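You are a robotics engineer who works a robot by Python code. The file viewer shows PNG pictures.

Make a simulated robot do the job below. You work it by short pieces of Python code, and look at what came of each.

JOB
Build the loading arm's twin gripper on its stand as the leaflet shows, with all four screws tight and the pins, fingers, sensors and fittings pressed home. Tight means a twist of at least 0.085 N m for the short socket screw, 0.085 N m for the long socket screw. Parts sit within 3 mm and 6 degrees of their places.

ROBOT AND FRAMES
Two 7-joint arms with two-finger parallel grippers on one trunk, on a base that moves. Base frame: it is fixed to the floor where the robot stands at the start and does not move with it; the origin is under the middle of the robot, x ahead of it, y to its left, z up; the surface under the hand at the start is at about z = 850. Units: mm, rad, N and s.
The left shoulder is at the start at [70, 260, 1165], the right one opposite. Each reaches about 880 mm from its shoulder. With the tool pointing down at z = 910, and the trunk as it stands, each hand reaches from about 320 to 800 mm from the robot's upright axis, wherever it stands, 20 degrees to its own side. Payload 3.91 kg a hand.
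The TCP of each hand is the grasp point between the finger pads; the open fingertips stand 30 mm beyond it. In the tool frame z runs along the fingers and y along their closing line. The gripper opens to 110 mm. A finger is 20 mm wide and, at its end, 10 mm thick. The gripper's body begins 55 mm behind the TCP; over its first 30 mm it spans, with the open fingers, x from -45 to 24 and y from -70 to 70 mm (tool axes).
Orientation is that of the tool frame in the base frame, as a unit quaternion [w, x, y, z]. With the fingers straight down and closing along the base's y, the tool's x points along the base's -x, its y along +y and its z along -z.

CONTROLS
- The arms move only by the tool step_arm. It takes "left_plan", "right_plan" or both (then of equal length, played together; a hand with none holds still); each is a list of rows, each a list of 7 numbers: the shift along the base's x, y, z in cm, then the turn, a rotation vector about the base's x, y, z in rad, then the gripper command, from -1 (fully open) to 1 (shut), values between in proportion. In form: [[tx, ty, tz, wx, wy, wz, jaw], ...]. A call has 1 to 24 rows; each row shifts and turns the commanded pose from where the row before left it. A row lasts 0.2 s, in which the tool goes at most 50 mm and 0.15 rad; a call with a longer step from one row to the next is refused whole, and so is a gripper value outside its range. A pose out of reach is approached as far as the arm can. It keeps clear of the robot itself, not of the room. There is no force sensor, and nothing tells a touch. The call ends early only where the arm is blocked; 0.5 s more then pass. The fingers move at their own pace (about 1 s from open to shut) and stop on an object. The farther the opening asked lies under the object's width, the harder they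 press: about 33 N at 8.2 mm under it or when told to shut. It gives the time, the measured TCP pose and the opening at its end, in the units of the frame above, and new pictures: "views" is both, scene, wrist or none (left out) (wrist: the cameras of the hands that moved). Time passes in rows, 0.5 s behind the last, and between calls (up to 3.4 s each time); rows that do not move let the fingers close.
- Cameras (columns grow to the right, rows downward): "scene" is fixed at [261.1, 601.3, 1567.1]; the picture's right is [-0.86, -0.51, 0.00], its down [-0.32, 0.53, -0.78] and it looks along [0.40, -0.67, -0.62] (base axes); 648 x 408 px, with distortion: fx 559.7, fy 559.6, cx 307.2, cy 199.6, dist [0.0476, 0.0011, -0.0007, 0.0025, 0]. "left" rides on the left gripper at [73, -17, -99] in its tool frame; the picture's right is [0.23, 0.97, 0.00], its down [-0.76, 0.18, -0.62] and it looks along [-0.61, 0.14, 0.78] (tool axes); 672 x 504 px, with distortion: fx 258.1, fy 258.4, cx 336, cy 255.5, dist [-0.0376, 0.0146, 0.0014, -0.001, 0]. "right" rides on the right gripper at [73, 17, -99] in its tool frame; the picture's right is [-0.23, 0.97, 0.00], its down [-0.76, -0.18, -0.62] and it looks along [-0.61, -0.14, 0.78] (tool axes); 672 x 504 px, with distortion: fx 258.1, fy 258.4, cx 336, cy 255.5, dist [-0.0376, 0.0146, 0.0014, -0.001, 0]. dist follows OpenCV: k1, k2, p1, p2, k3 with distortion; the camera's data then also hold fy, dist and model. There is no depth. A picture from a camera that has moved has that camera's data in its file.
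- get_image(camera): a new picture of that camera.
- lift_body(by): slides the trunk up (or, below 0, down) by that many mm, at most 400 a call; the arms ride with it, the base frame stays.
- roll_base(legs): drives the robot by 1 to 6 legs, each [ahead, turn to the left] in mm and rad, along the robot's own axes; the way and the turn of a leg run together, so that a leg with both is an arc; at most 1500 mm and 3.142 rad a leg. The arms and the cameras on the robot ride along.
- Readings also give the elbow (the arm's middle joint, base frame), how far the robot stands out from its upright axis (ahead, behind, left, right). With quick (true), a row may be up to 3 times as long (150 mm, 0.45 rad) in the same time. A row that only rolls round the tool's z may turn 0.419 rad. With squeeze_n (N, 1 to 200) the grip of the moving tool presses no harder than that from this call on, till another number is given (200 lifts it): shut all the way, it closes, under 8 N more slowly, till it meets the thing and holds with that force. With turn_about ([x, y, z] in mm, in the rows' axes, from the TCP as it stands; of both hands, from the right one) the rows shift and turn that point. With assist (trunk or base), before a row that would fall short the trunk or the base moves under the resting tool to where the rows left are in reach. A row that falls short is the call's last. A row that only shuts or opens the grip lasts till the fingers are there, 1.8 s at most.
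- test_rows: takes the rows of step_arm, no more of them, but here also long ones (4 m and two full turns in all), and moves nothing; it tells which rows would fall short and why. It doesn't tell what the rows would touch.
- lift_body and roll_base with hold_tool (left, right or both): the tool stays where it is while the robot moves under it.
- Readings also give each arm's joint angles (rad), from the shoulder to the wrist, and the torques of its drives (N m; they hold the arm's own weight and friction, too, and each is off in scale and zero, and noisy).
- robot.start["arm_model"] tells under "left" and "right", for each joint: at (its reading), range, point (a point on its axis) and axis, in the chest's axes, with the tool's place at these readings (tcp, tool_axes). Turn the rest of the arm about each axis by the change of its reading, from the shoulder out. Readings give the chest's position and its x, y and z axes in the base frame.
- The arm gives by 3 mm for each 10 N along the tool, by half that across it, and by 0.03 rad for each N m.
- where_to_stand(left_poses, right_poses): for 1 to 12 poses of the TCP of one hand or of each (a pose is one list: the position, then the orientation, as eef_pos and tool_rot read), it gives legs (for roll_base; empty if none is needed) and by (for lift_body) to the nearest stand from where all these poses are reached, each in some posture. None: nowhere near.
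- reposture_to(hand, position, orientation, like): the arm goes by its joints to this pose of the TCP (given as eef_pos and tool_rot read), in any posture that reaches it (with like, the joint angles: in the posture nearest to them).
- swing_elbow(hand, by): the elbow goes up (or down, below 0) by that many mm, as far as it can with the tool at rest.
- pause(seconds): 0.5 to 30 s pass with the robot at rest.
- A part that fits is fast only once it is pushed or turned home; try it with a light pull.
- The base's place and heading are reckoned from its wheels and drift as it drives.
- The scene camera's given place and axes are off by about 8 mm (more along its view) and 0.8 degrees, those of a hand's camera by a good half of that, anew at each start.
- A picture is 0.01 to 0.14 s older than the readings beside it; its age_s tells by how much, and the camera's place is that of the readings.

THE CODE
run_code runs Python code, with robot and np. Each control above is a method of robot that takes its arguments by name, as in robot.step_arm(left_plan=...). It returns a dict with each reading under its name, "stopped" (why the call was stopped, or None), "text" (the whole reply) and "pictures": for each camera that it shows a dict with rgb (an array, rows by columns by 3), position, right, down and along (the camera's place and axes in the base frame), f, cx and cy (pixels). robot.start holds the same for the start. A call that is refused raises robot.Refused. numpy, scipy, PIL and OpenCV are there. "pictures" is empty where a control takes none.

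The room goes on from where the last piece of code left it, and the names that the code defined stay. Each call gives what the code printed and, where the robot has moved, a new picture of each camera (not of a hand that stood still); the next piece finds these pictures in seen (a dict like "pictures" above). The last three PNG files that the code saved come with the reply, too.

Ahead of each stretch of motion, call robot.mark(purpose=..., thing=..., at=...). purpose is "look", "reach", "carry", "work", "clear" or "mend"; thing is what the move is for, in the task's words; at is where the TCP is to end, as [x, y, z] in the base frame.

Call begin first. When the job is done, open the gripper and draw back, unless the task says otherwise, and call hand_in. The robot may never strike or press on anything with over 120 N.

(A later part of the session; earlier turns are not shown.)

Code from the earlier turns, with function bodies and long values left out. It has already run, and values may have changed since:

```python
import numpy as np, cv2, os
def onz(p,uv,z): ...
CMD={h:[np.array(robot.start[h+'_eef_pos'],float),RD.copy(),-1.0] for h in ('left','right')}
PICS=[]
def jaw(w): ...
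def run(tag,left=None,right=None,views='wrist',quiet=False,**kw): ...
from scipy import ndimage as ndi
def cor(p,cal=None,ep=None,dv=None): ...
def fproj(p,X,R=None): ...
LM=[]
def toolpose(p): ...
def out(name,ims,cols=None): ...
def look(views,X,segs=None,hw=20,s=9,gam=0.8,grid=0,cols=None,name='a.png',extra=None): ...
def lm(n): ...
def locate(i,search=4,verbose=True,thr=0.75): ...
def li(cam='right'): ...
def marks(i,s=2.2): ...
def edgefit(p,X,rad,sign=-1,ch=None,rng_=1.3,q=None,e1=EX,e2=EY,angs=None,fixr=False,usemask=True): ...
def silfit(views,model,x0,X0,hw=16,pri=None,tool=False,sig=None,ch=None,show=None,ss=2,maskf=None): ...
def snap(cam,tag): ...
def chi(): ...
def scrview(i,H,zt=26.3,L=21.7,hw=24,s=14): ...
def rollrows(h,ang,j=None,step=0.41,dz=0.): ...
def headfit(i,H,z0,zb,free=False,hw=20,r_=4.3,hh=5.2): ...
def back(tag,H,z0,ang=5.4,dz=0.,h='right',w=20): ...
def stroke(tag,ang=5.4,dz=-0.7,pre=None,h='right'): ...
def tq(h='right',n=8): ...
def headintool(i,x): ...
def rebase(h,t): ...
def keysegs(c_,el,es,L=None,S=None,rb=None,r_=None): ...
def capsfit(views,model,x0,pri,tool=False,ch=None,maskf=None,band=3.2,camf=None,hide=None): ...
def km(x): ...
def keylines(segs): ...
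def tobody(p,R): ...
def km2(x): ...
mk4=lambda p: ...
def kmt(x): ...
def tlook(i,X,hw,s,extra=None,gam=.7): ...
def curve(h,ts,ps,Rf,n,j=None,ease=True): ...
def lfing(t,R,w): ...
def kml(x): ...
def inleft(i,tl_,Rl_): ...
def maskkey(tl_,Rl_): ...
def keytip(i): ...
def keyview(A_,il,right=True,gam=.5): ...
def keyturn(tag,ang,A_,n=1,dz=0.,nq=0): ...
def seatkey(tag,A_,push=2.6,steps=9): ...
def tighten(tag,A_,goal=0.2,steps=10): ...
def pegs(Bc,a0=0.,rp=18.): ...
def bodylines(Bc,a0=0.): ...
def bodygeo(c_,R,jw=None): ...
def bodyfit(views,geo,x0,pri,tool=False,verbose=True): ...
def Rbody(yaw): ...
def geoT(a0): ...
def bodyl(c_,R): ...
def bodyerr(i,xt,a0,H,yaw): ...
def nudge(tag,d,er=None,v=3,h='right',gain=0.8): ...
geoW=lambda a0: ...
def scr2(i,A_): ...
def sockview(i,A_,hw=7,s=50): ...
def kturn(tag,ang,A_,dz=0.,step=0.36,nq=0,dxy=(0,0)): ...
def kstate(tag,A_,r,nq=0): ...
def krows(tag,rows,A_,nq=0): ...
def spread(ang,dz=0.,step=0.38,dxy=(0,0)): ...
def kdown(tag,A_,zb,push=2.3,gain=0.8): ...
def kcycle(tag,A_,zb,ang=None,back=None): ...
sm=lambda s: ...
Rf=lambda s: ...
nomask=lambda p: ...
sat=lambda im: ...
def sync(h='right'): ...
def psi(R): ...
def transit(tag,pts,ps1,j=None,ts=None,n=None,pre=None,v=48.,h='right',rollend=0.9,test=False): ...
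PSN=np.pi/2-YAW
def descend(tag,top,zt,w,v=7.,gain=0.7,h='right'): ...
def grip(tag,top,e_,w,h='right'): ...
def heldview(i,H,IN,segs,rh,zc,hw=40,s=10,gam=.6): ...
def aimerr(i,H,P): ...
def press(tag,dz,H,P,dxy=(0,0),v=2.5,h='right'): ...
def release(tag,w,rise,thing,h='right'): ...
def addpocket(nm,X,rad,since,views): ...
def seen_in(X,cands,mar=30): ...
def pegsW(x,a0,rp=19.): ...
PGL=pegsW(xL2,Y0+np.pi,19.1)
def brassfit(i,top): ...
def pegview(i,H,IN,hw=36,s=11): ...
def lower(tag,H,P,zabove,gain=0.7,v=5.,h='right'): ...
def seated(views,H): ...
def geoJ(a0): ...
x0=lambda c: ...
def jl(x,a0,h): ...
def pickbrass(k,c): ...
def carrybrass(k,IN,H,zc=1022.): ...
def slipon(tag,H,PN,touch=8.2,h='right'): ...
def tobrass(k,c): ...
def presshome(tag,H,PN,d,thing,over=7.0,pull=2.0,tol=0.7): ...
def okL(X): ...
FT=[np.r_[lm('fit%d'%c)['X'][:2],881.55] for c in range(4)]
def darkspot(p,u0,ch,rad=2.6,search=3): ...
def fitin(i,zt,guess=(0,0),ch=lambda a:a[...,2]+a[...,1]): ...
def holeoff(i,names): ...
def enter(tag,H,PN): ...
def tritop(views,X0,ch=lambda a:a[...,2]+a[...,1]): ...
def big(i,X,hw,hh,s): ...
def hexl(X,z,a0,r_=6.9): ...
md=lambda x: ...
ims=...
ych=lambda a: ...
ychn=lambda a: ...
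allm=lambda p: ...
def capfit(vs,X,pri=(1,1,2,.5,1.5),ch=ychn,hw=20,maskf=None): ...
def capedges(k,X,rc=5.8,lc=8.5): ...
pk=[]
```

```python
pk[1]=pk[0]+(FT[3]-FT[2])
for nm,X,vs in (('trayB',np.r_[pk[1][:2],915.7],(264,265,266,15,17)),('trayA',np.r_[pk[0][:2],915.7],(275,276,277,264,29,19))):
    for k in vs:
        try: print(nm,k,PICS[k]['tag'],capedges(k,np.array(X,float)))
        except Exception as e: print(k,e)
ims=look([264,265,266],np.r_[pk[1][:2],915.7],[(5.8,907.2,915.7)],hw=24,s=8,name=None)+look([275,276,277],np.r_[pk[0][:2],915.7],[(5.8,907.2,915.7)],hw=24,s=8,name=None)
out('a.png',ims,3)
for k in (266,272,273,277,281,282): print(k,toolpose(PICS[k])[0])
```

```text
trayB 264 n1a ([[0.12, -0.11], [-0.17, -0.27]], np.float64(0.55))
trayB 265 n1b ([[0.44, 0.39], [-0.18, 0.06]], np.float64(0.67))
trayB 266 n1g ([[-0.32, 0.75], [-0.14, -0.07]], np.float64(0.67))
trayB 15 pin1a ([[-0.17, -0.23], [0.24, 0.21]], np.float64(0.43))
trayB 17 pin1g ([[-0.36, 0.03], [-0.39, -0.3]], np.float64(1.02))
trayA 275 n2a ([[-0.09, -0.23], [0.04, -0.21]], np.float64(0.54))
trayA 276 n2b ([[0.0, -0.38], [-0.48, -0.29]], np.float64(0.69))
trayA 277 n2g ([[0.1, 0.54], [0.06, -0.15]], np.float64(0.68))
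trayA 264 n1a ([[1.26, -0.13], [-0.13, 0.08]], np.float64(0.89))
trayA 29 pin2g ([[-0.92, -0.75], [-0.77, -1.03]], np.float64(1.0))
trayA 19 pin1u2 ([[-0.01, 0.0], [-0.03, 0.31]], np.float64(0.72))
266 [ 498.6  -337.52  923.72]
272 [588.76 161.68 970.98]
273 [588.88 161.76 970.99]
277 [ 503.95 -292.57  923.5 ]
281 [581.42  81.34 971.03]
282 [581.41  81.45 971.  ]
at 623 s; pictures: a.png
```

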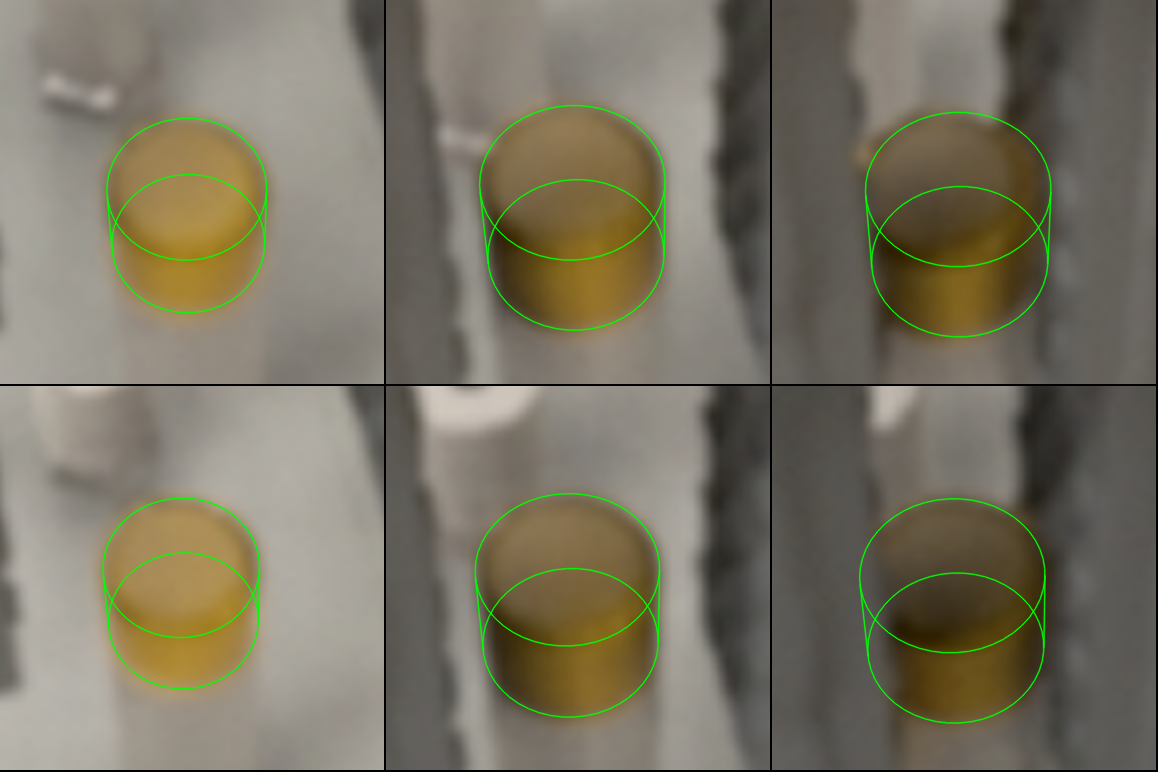

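```python
TOP=np.array([557.35,-8.45,929.05])
robot.mark(purpose='reach',thing='first blue fitting',at=[557.4,-8.4,945.5])
e_=descend('blue1 again',TOP,16.5,20.,gain=0.6)
if abs(e_[0])<2.5 and abs(e_[1])<2.5:
    i,e_,r=grip('blue1 regrip',TOP,e_,20.);ig=i
    print(fitin(i,e_[2],e_[:2]),r['right_joint torques'][:4],toolpose(PICS[i])[0]-CMD['right'][0])
i=li('right');out('a.png',[marks(i,1.4)]+look([i],TOP,[(6.4,907.9,929.05)],hw=40,s=7,name=None),1)
```

```text
loc 399 blue1 again 10 med 0.08 max 0.12 dv [ 0.59  0.54  0.57  0.43 -1.26  0.33] tool [557.86  -8.5  945.19] -cmd [ 0.92 -1.86 -0.87] rot [-5.44  6.72 -1.25]
top in tool [-0.04  0.37 16.14]
loc 400 blue1 regrip 10 med 0.08 max 0.19 dv [ 0.41  0.69  0.42  0.83 -1.01  0.21] tool [557.52  -8.37 944.98] -cmd [ 0.58 -1.74 -1.08] rot [-0.88 -0.95 -0.37]
gripped, top in tool [ 0.14  0.14 15.92] w 11.9
(array([-0.35,  0.1 , 15.93]), array([341.25, 228.45])) [22.24, 2.8, 5.97, 0.37] [ 0.58 -1.74 -1.08]
at 625 s; pictures: scene, right, a.png
```

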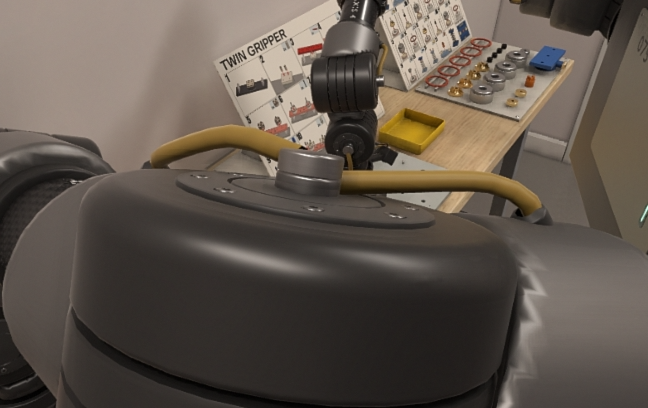

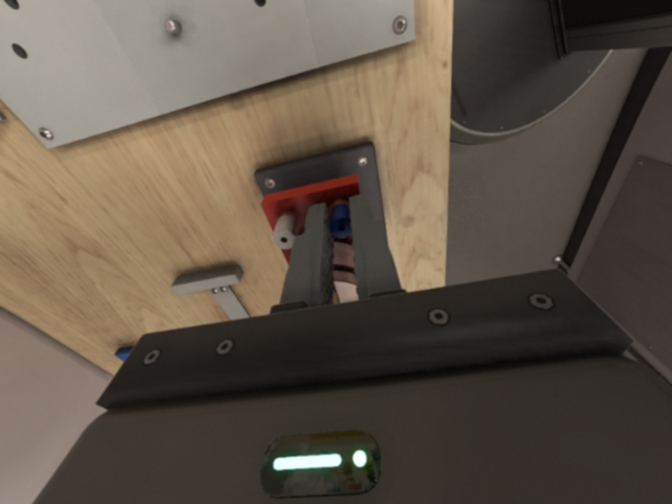

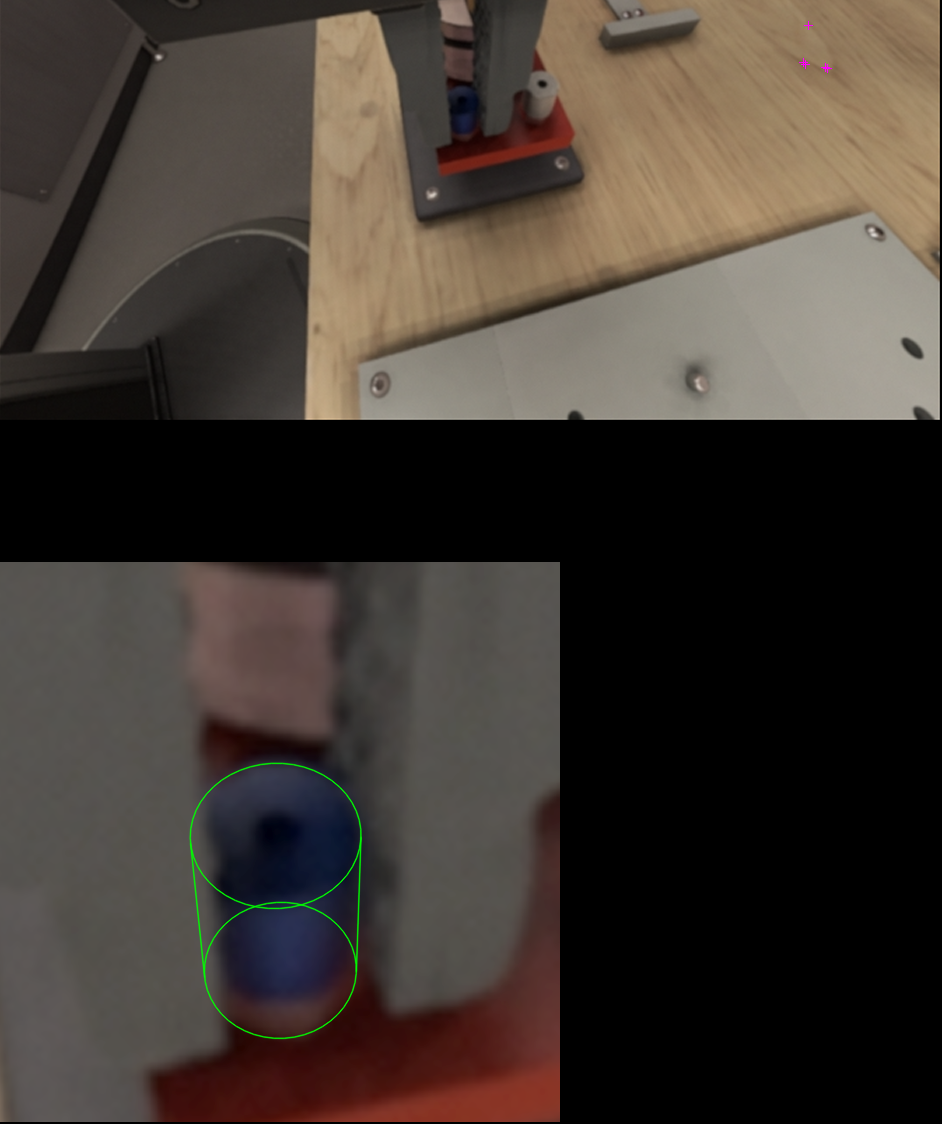

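```python
def relh(i):
    p=PICS[i];o=[]
    for X in (np.array([557.35,-8.45,929.0]),np.array([589.3,-11.16,929.0])):
        u=darkspot(p,fproj(cor(p),X)[0],lambda a:a[...,2]+a[...,1],search=4.5);Y=onz(cor(p),u,X[2]);c_=cor(p)['position'];dr=(Y-c_)/(c_[2]-Y[2]);o.append((Y-X)[1]/dr[1])
    return 'blue %.2f grey %.2f diff %.2f'%(o[0],o[1],o[0]-o[1])
print(398,relh(398),'|',399,relh(399),'|',400,relh(400))
robot.mark(purpose='work',thing='first blue fitting (light pull)',at=[557.4,-8.4,945.0])
PN=np.array([0,0,15.92])
i,d,r=press('blue1 pull2',2.3,TOP,PN,v=2.5);print(relh(i))
robot.pause(seconds=3.5);snap('right','blue1 held');i=li('right');t,R=locate(i);print(relh(i))
out('a.png',look([400,i-1,i],TOP+[12,0,-8],None,hw=45,s=5,name=None))
```

```text
398 blue 0.05 grey 0.09 diff -0.04 | 399 blue 0.52 grey -0.67 diff 1.19 | 400 blue 0.84 grey -0.09 diff 0.93
blue1 pull2 n 10 to go [ 0.32  0.06 -2.64] t-cmd [ 0.12 -1.93 -0.75] tilt [-1.4  3. ] tq [21.4, 3.4, 6.24, 0.89] 11.9 
blue 3.10 grey -0.37 diff 3.47
loc 402 blue1 held 10 med 0.08 max 0.21 dv [ 0.6   0.79  0.68  0.84 -1.35  0.64] tool [557.13  -8.61 947.75] -cmd [ 0.19 -1.98 -0.61] rot [-0.47 -0.62  0.17]
blue 3.12 grey -0.49 diff 3.61
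at 629 s; pictures: scene, a.png
```

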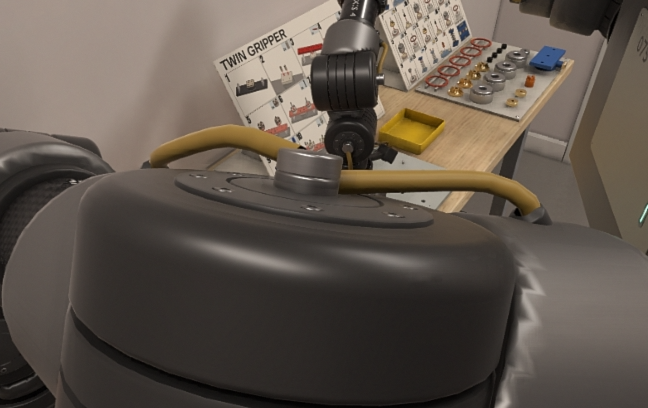

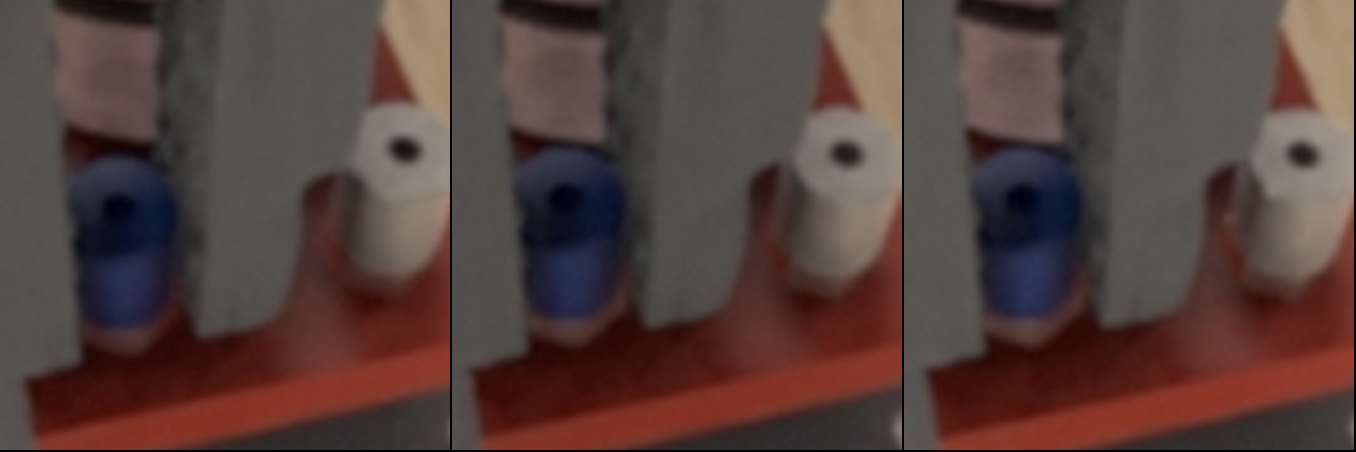

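```python
robot.mark(purpose='mend',thing='first blue fitting (lift clear)',at=[557.4,-8.4,964.0])
j=1.0;r=run('blue1 clear',right=[[0,0,.4,0,0,0,j],[0,0,.8,0,0,0,j],[0,0,.5,0,0,0,j]],quiet=True);i=li('right');t,R=locate(i)
# in-hand: top was ~1.0 above the seat height when gripped
ZT=15.92-1.0;f_=fitin(i,ZT,(0.2,0));print(f_)
PN=np.r_[f_[0][:2],ZT+21.1+0.3];H=lm('BnearR')['X'].copy()
l=lm('BnearR');e=edgefit(PICS[i],l['X'],3.8,-1,l['ch'],usemask=False);print(e)
p=PICS[i];X=np.array([589.3,-11.16,929.05]);u=darkspot(p,fproj(cor(p),X)[0],lambda a:a[...,2]+a[...,1]);print('grey seen at',onz(cor(p),u,X[2])-X)
d,t,R=aimerr(i,H,PN)
SG=[(6.4,ZT),(6.4,ZT+21.1),(3.5,ZT+27.1)]
out('a.png',[marks(i,1.4)]+[np.hstack(heldview(i,H,PN,SG,3.75,42,hw=42,s=6))],1)
```

```text
loc 403 blue1 clear 11 med 0.04 max 0.27 dv [ 0.65  0.88 -0.71  0.79 -0.17  0.98] tool [558.67  -9.21 964.12] -cmd [ 1.73 -2.58 -1.24] rot [-0.74  0.31 -0.3 ]
(array([ 0.46,  0.26, 14.92]), array([341.25, 228.15]))
(array([557.08,  -8.86, 907.66]), np.float64(3.65713119982236), 0.19715136163877522, 0.4166666666666667)
grey seen at [-0.11 -0.12  0.  ]
  to go [ -0.68   1.29 -20.14] tilt [-2.1  2.7]
at 630 s; pictures: scene, right, a.png
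```

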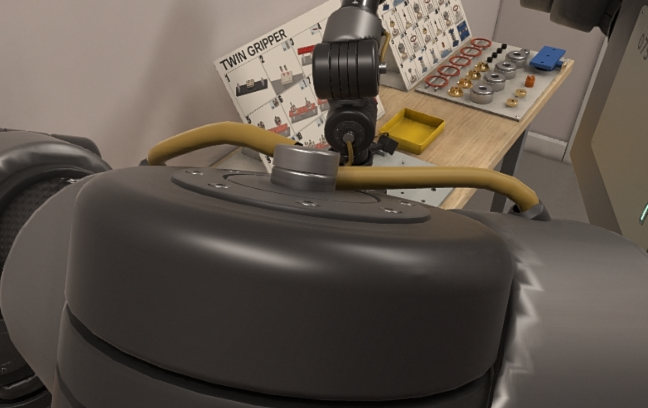

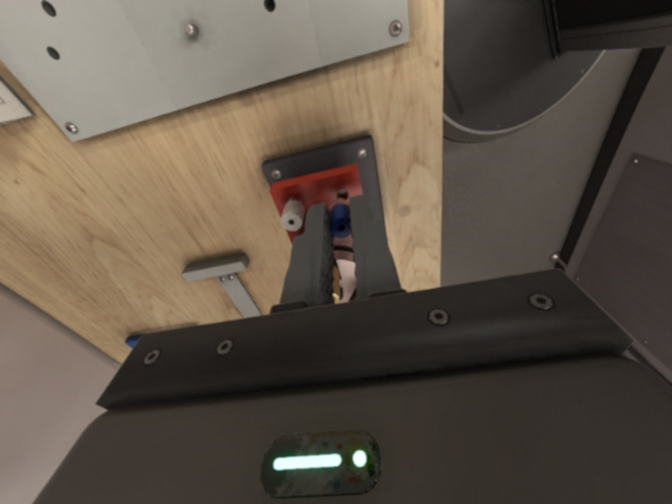

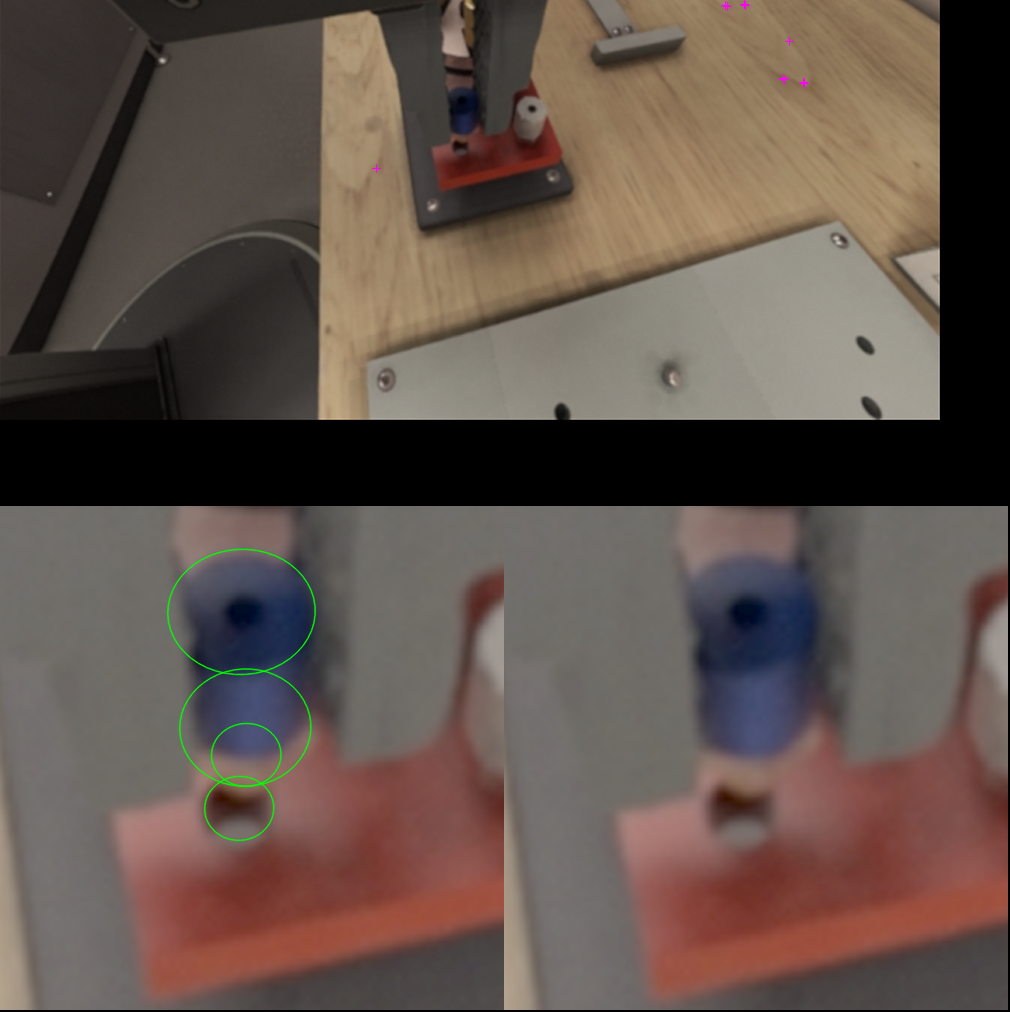

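```python
H=np.array([557.25,-8.55,907.66]);PN=np.array([0.3,0.15,36.3])
robot.mark(purpose='mend',thing='first blue fitting (set in again)',at=[557.3,-8.3,944.0])
i,d,r,ok=enter('blue1b ',H,PN);print(ok,fitin(i,ZT,PN[:2]))
out('a.png',[np.hstack(heldview(i,H,PN,SG,3.75,42,hw=42,s=6))],1)
```

```text
blue1b d n 10 to go [ 0.76  0.38 -9.79] t-cmd [ 0.57 -2.66 -1.05] tilt [-2.2  2.8] tq [20.79, 3.06, 6.06, 0.48] 11.9 
blue1b e n 10 to go [ 0.76 -0.15 -4.49] t-cmd [ 0.07 -2.25 -0.76] tilt [-0.1  0.5] tq [21.28, 2.07, 6.46, 0.68] 11.9 
True (array([ 0.41,  0.2 , 14.92]), array([341.15, 228.25]))
at 633 s; pictures: scene, right, a.png
```

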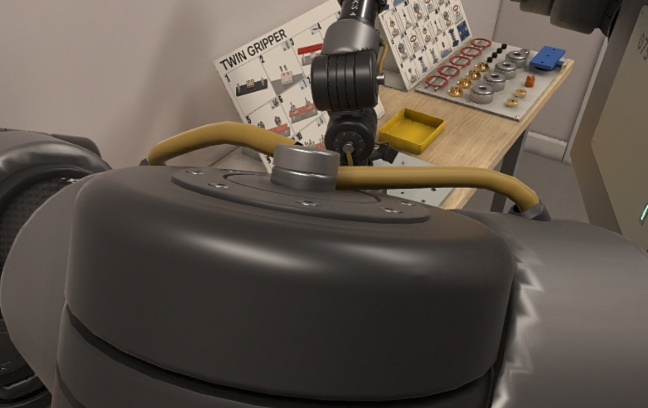

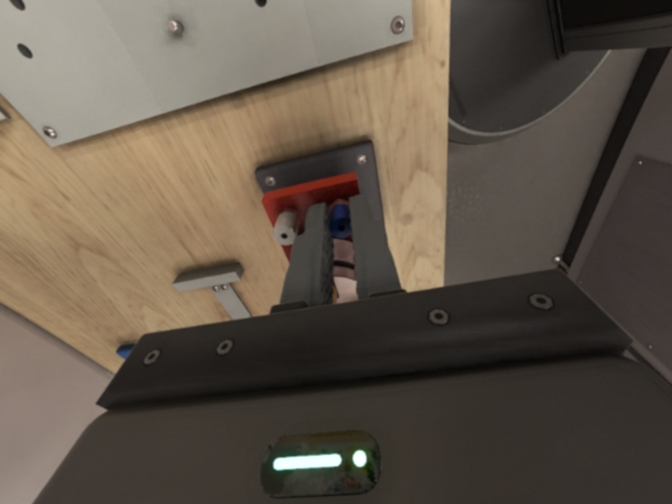

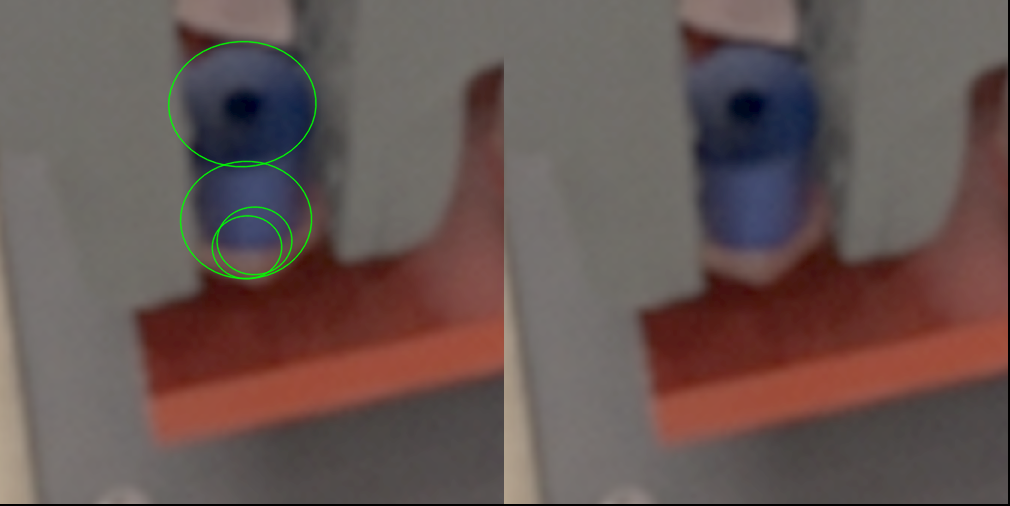

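```python
robot.mark(purpose='work',thing='first blue fitting (press home)',at=[557.3,-8.3,944.0])
i,d,r=press('blue1b p',d[2]-7.8,H,PN,dxy=(0.35,0),v=2.3);print(relh(i),fitin(i,ZT,PN[:2]));ip=i
t,R=toolpose(PICS[i]);over=t[2]-CMD['right'][0][2]+0.85;print('over',over)
i,d,r=press('blue1b t',over+1.8,H,PN,v=3.3);print(relh(i))
robot.pause(seconds=3.5);snap('right','blue1b held');i=li('right');t,R=locate(i);print(relh(i))
out('a.png',look([ip,i-1,i],TOP+[12,0,-8],None,hw=45,s=5,name=None))
```

```text
blue1b p n 10 to go [ 0.6  -0.16  0.39] t-cmd [-0.18 -2.32  6.65] tilt [1.7 2.6] tq [15.55, 1.84, 3.63, -0.58] 12.0 
blue 0.70 grey -0.13 diff 0.83 (array([-0.36, -0.03, 14.92]), array([341.05, 229.55]))
over 7.497620868686317
blue1b t n 10 to go [ 0.47 -0.21  0.35] t-cmd [ 0.06 -2.28 -2.61] tilt [-1.6  2.8] tq [23.29, 3.46, 7.62, 0.21] 11.9 
blue 0.65 grey 0.02 diff 0.64
loc 408 blue1b held 10 med 0.09 max 0.14 dv [ 0.7   0.75  0.65  0.98 -1.53  0.17] tool [557.06  -8.17 943.6 ] -cmd [ 0.11 -2.3  -2.62] rot [-0.6  -0.33 -0.54]
blue 0.59 grey -0.04 diff 0.63
at 638 s; pictures: scene, right, a.png
```

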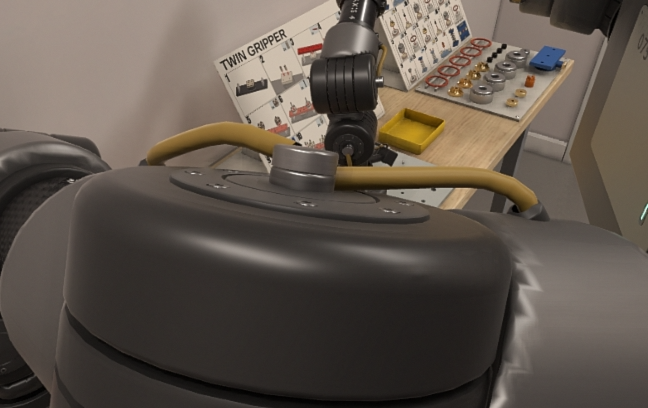

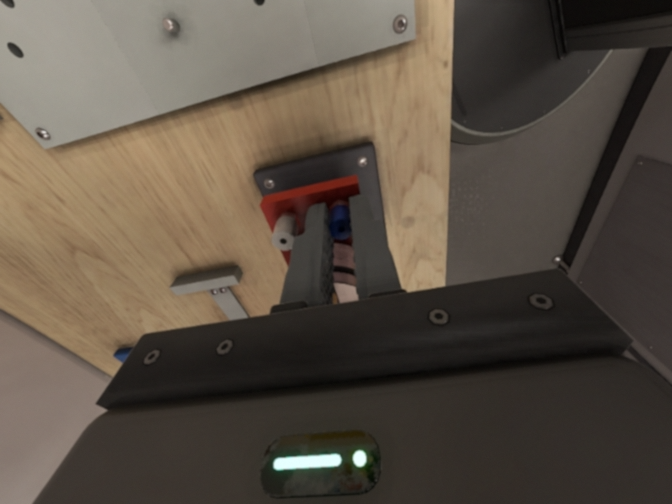

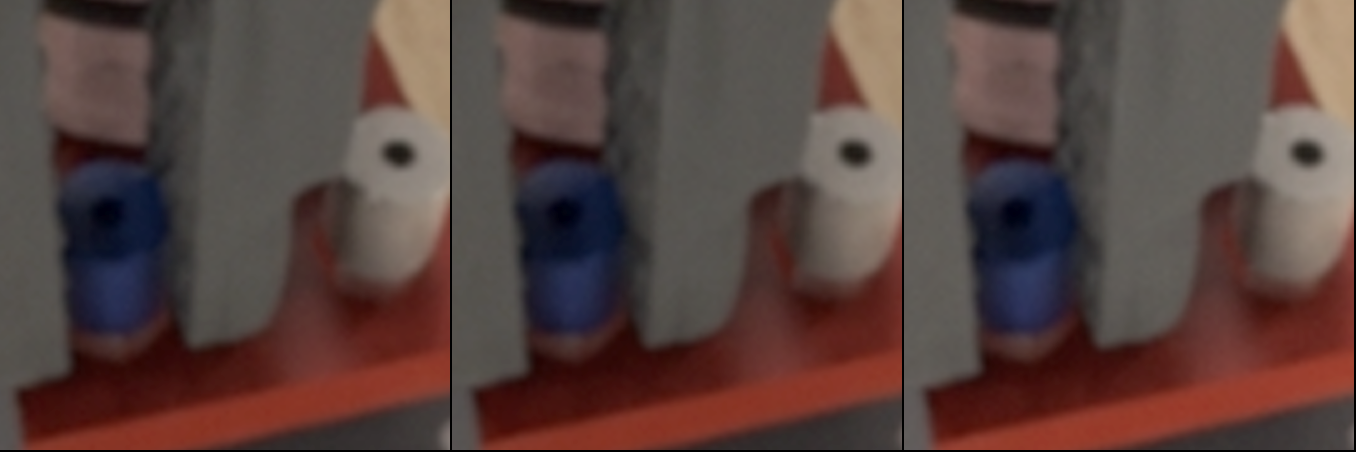

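```python
snap('right','blue1b held2');i=li('right');locate(i);print(relh(i))
robot.mark(purpose='clear',thing='first blue fitting',at=[557.3,-8.3,972.0])
j=jaw(19.)
r=run('blue1b off',right=[[0,0,-.2,0,0,0,1.],[0,0,0,0,0,0,1.],[0,0,0,0,0,0,j]]+[[0,0,28*k/10,0,0,0,j] for k in (.25,.45,.3)],quiet=True);i=li('right');locate(i);print(relh(i))
out('a.png',look([i],TOP+[12,0,-12],None,hw=50,s=7,name=None))
```

```text
loc 409 blue1b held2 10 med 0.06 max 0.14 dv [ 0.62  0.68  0.73  0.88 -1.53  0.38] tool [556.96  -8.26 943.68] -cmd [ 0.01 -2.38 -2.54] rot [-0.69 -0.33 -0.34]
blue 0.62 grey -0.09 diff 0.72
loc 410 blue1b off 11 med 0.06 max 0.19 dv [ 0.87  0.62  0.16  0.75 -1.44  0.85] tool [557.78  -8.15 971.31] -cmd [ 0.83 -2.28 -0.91] rot [-0.7  -0.38  0.2 ]
blue -0.18 grey -0.50 diff 0.32
at 640 s; pictures: scene, right, a.png
```

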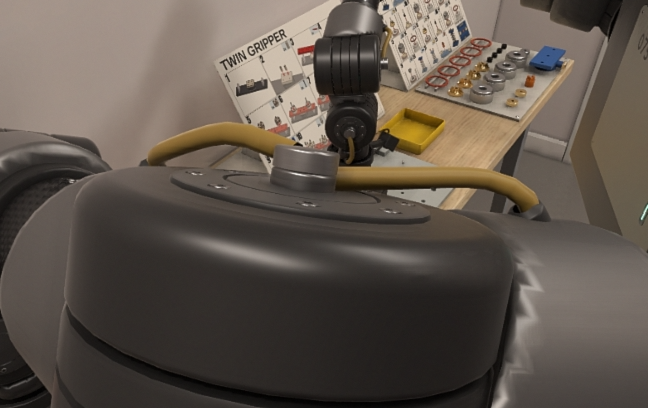

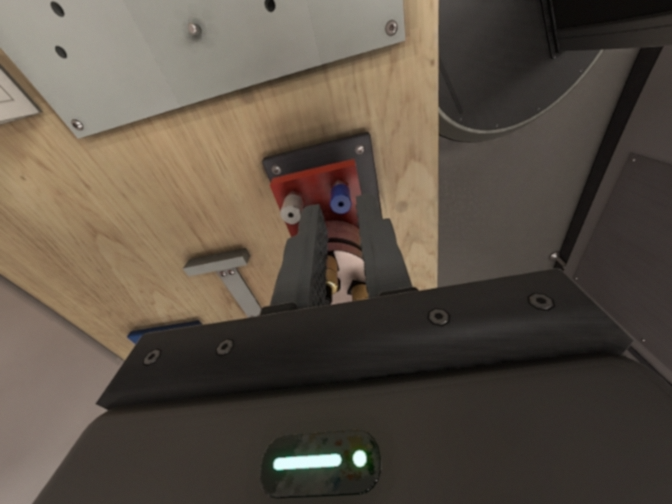

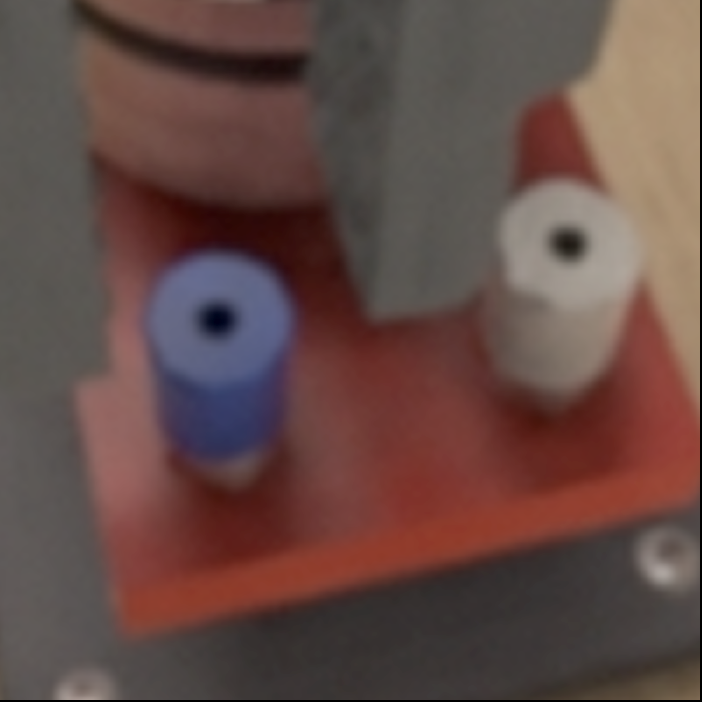

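```python
robot.pause(seconds=5)
for k in range(2):
    snap('right','check');i=li('right');locate(i,verbose=False);print(i,relh(i))
snap('left','check');il2=li('left');locate(il2)
for n in ('BnearL','BfarL'): print(n,tritop([391,il2],lm(n)['X']+[0,0,21.4]),tritop([391,393],lm(n)['X']+[0,0,21.4]))
ims=[]
for n in ('BnearL','BfarL'): ims+=look([il2],lm(n)['X']+[0,0,10],[(6.4,907.9,929.1)],hw=20,s=10,name=None)
ims+=look([i],TOP+[12,0,-12],None,hw=40,s=5,name=None)
out('a.png',ims)
```

```text
411 blue -0.34 grey -0.62 diff 0.28
412 blue -0.21 grey -0.49 diff 0.28
loc 413 check 26 med 0.09 max 0.94 dv [ 0.23  0.46  0.21  0.82 -0.4  -0.37] tool [ 540.04  517.69 1114.89] -cmd [ 2.14 -2.81  0.39] rot [-1.6  -1.41 -4.13]
BnearL (array([581.14, 254.49, 928.85]), np.float64(0.14257833172570145)) (array([581.14, 254.48, 928.88]), np.float64(0.12338614952611238))
BfarL (array([612.97, 251.69, 928.75]), np.float64(0.01143400740653533)) (array([612.99, 251.7 , 928.73]), np.float64(0.044260934275342834))
at 645 s; pictures: scene, a.png
```

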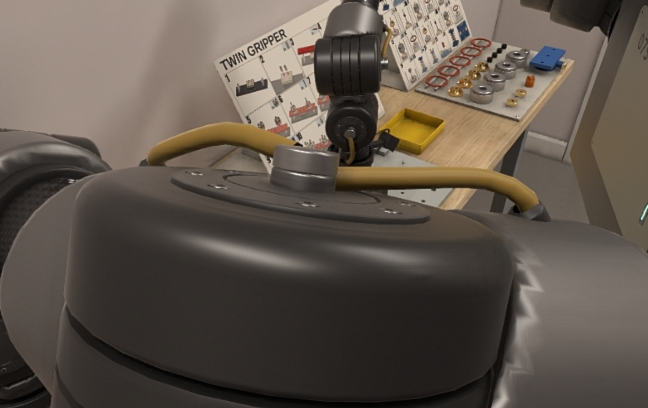

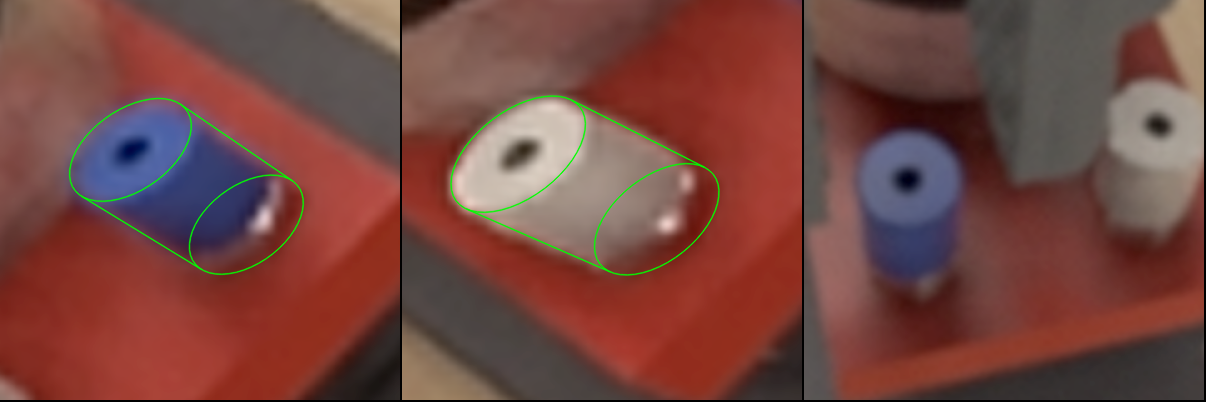

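```python
XL=np.r_[lm('BsL')['X'][:2],963.];XR=np.r_[lm('BsR')['X'][:2],963.]
for k in (290,295,298,310,320,353,393,413):
    if 'dv' not in PICS[k]: locate(k,verbose=False)
    print(k,PICS[k]['cam'],PICS[k]['tag'],sum(k in l['obs'] for l in LM),cor(PICS[k])['position'].round(0),capedges(k,XL),'| tips',[capedges(k,np.r_[P[:2],977.7],3.7,9.3)[0][0][0] for P in PGL])
ims=[]
for k in (290,298,310,353,393,413): ims+=look([k],XL-[0,0,4],[(5.8,954.35,962.85)],hw=14,s=14,name=None)
for k in (290,298,310,353,393,413): ims+=look([k],XL-[0,0,4],None,hw=14,s=14,name=None)
out('a.png',ims[:3]+ims[6:9]+ims[3:6]+ims[9:],3)
```

```text
290 left side 12 [ 666.  473. 1204.] ([[0.22, -3.08], [-1.89, 0.46]], np.float64(1.34)) | tips [1.61, 1.74, -0.06]
295 left side 11 [ 664.  472. 1204.] ([[2.95, 0.63], [1.19, 1.46]], np.float64(1.33)) | tips [-1.57, 1.15, -2.52]
298 left side 12 [ 667.  473. 1203.] ([[-0.97, -0.33], [1.31, 0.17]], np.float64(1.34)) | tips [-0.83, 1.86, 2.92]
310 left side 15 [ 667.  473. 1203.] ([[0.59, 0.79], [-0.22, 0.61]], np.float64(1.34)) | tips [2.16, 0.49, 1.09]
320 left side 14 [ 667.  473. 1204.] ([[-1.35, -0.38], [-0.07, 0.69]], np.float64(1.34)) | tips [2.48, 0.4, -0.0]
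353 left t1a2 29 [ 605.  540. 1203.] ([[0.49, 0.49], [0.44, 0.63]], np.float64(1.58)) | tips [0.75, 0.01, -0.29]
393 left final 26 [ 606.  538. 1203.] ([[0.43, 0.39], [0.92, 0.79]], np.float64(1.57)) | tips [0.79, 0.39, 0.09]
413 left check 26 [ 606.  538. 1203.] ([[0.59, 0.53], [0.6, 0.52]], np.float64(1.57)) | tips [0.74, 0.25, -0.07]
at 645 s; pictures: a.png
```

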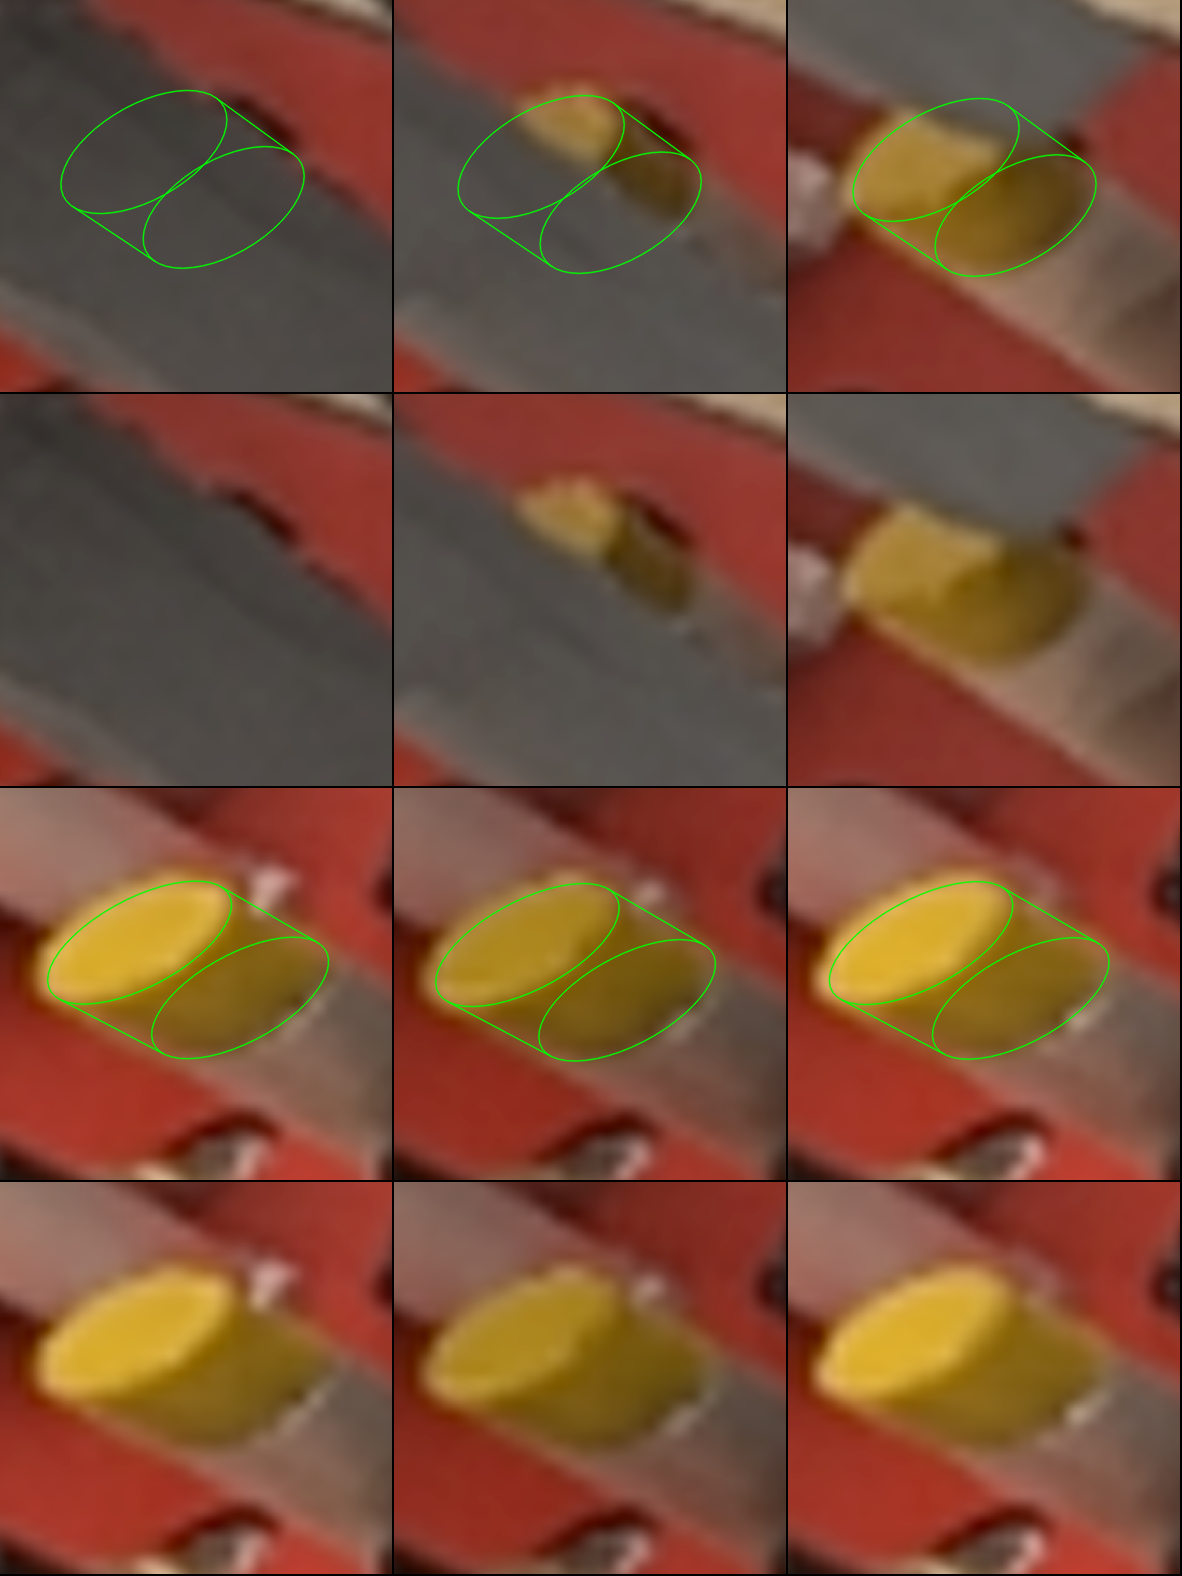

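```python
t,R=sync()
SR_=np.r_[lm('BsR')['X'][:2],963.2];SL_=np.r_[lm('BsL')['X'][:2],963.2]
robot.mark(purpose='reach',thing='right sensor',at=[581.7,81.9,979.0])
res=transit('to senR',[t+[0,-1,32],[562,8,1022],[578,66,1022],SR_+[0,0,40]],PSN,j=jaw(24.),v=26.)
i,r=res;t,R=toolpose(PICS[i]);print('top in tool',R.T@(SR_-t),capedges(i,XR),capedges(i,XL))
out('a.png',[marks(i,1.4)]+look([i],SR_-[0,0,15],[(5.8,954.35,962.85),(5.5,907.66,954)],hw=50,s=6,name=None),1)
```

```text
right max step 2.79 0.0
to senR right cmd [ 581.7   81.9 1003.2] d [ 0.4  2.4 -1.4] dr(mrad) [0. 6. 2.] w 23.8 q [ 1.76  0.19 -2.    1.81 -1.14  0.09  2.03] camd [1.86 4.01 0.6 ]
loc 414 to senR 23 med 0.10 max 0.31 dv [ 0.95  0.72 -0.21 -0.16 -0.53  0.51] tool [ 582.9    84.45 1002.5 ] -cmd [ 1.17  2.56 -0.7 ] rot [-0.45  4.86 -0.57]
top in tool [ 2.62  0.75 39.3 ] ([[-0.13, 0.09], [-0.46, -0.42]], np.float64(0.5)) ([[-0.01, -0.05], [-0.12, -0.14]], np.float64(1.07))
at 647 s; pictures: scene, right, a.png
```

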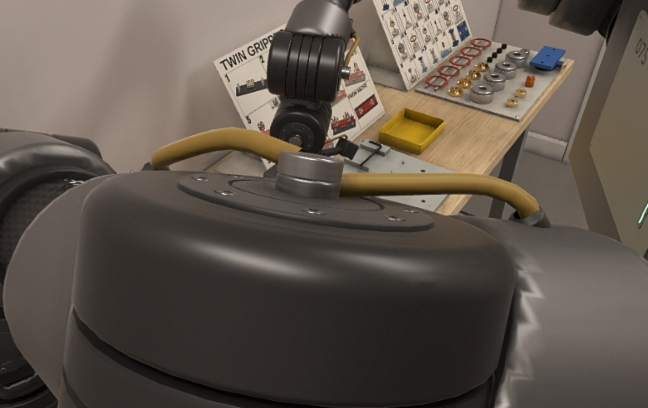

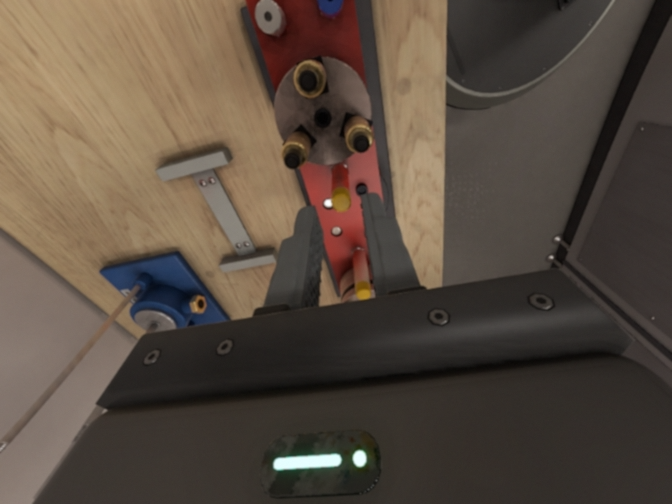

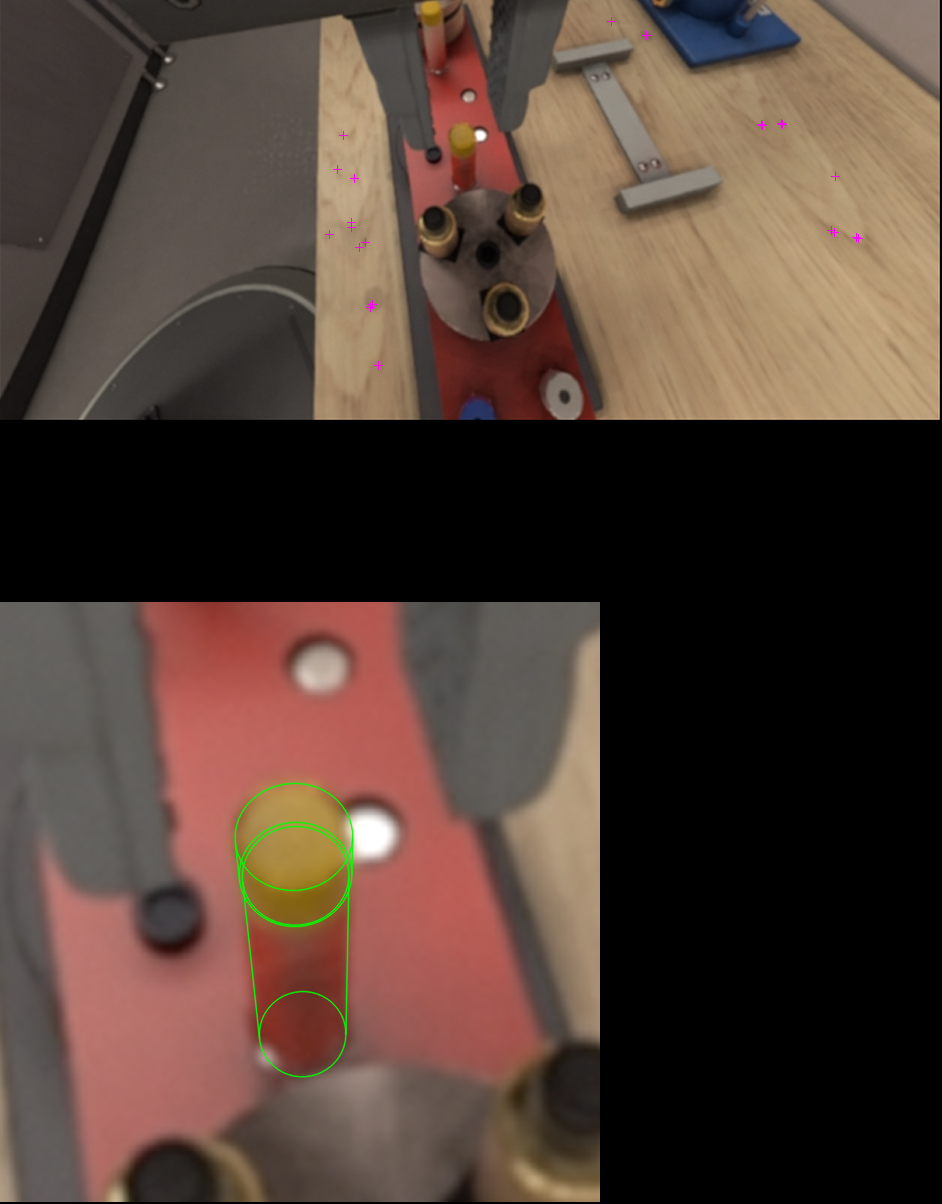

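```python
def trypull(tag,top,thing,XS):
    e_=descend(tag+' down',top,15.,24.,gain=0.65)
    if abs(e_[0])>3 or abs(e_[1])>2.5: return None
    i0=li('right');i,e_,r=grip(tag+' grip',top,e_,24.);ig=i;t0,_=toolpose(PICS[i]);print('tq',r['right_joint torques'][:4],'t-cmd',t0-CMD['right'][0])
    robot.mark(purpose='work',thing=thing+' (light pull)',at=[float(x) for x in t0])
    i,d,r=press(tag+' pull',1.6,top,e_,v=2.5);t1,_=toolpose(PICS[i])
    print('rise',t1[2]-t0[2],[capedges(k,XS)[0] for k in (i0,ig,i)])
    return ig,i
ks=trypull('senR',SR_,'right sensor',XR)
out('a.png',look(list(ks),SR_-[0,0,10],[(5.8,954.35,962.85)],hw=45,s=6,name=None))
```

```text
loc 415 senR down 22 med 0.12 max 0.34 dv [ 0.23 -0.04  0.65 -0.31 -0.1   0.41] tool [582.34  81.36 978.93] -cmd [1.37 1.12 0.03] rot [-0.49  7.86 -1.13]
top in tool [-0.49  0.58 15.73]
loc 416 senR grip 25 med 0.11 max 0.28 dv [ 0.2  -0.04  0.64 -0.82 -0.21  0.5 ] tool [582.12  81.51 978.77] -cmd [ 1.15  1.28 -0.13] rot [-0.28  9.24 -0.88]
gripped, top in tool [-0.36  0.32 15.57] w 11.0
tq [23.48, 4.17, 6.56, -1.36] t-cmd [ 1.15  1.28 -0.13]
senR pull n 25 to go [ 0.26  0.06 -0.06] t-cmd [ 0.88  1.22 -1.68] tilt [-5.9  0.2] tq [25.77, 3.85, 7.64, -1.16] 11.0 
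rise 0.05570167328892239 [[[-0.28, -0.33], [-0.17, -0.32]], [[-0.48, -0.38], [-0.14, -0.25]], [[-0.64, -0.6], [-0.19, -0.52]]]
at 650 s; pictures: scene, right, a.png
```

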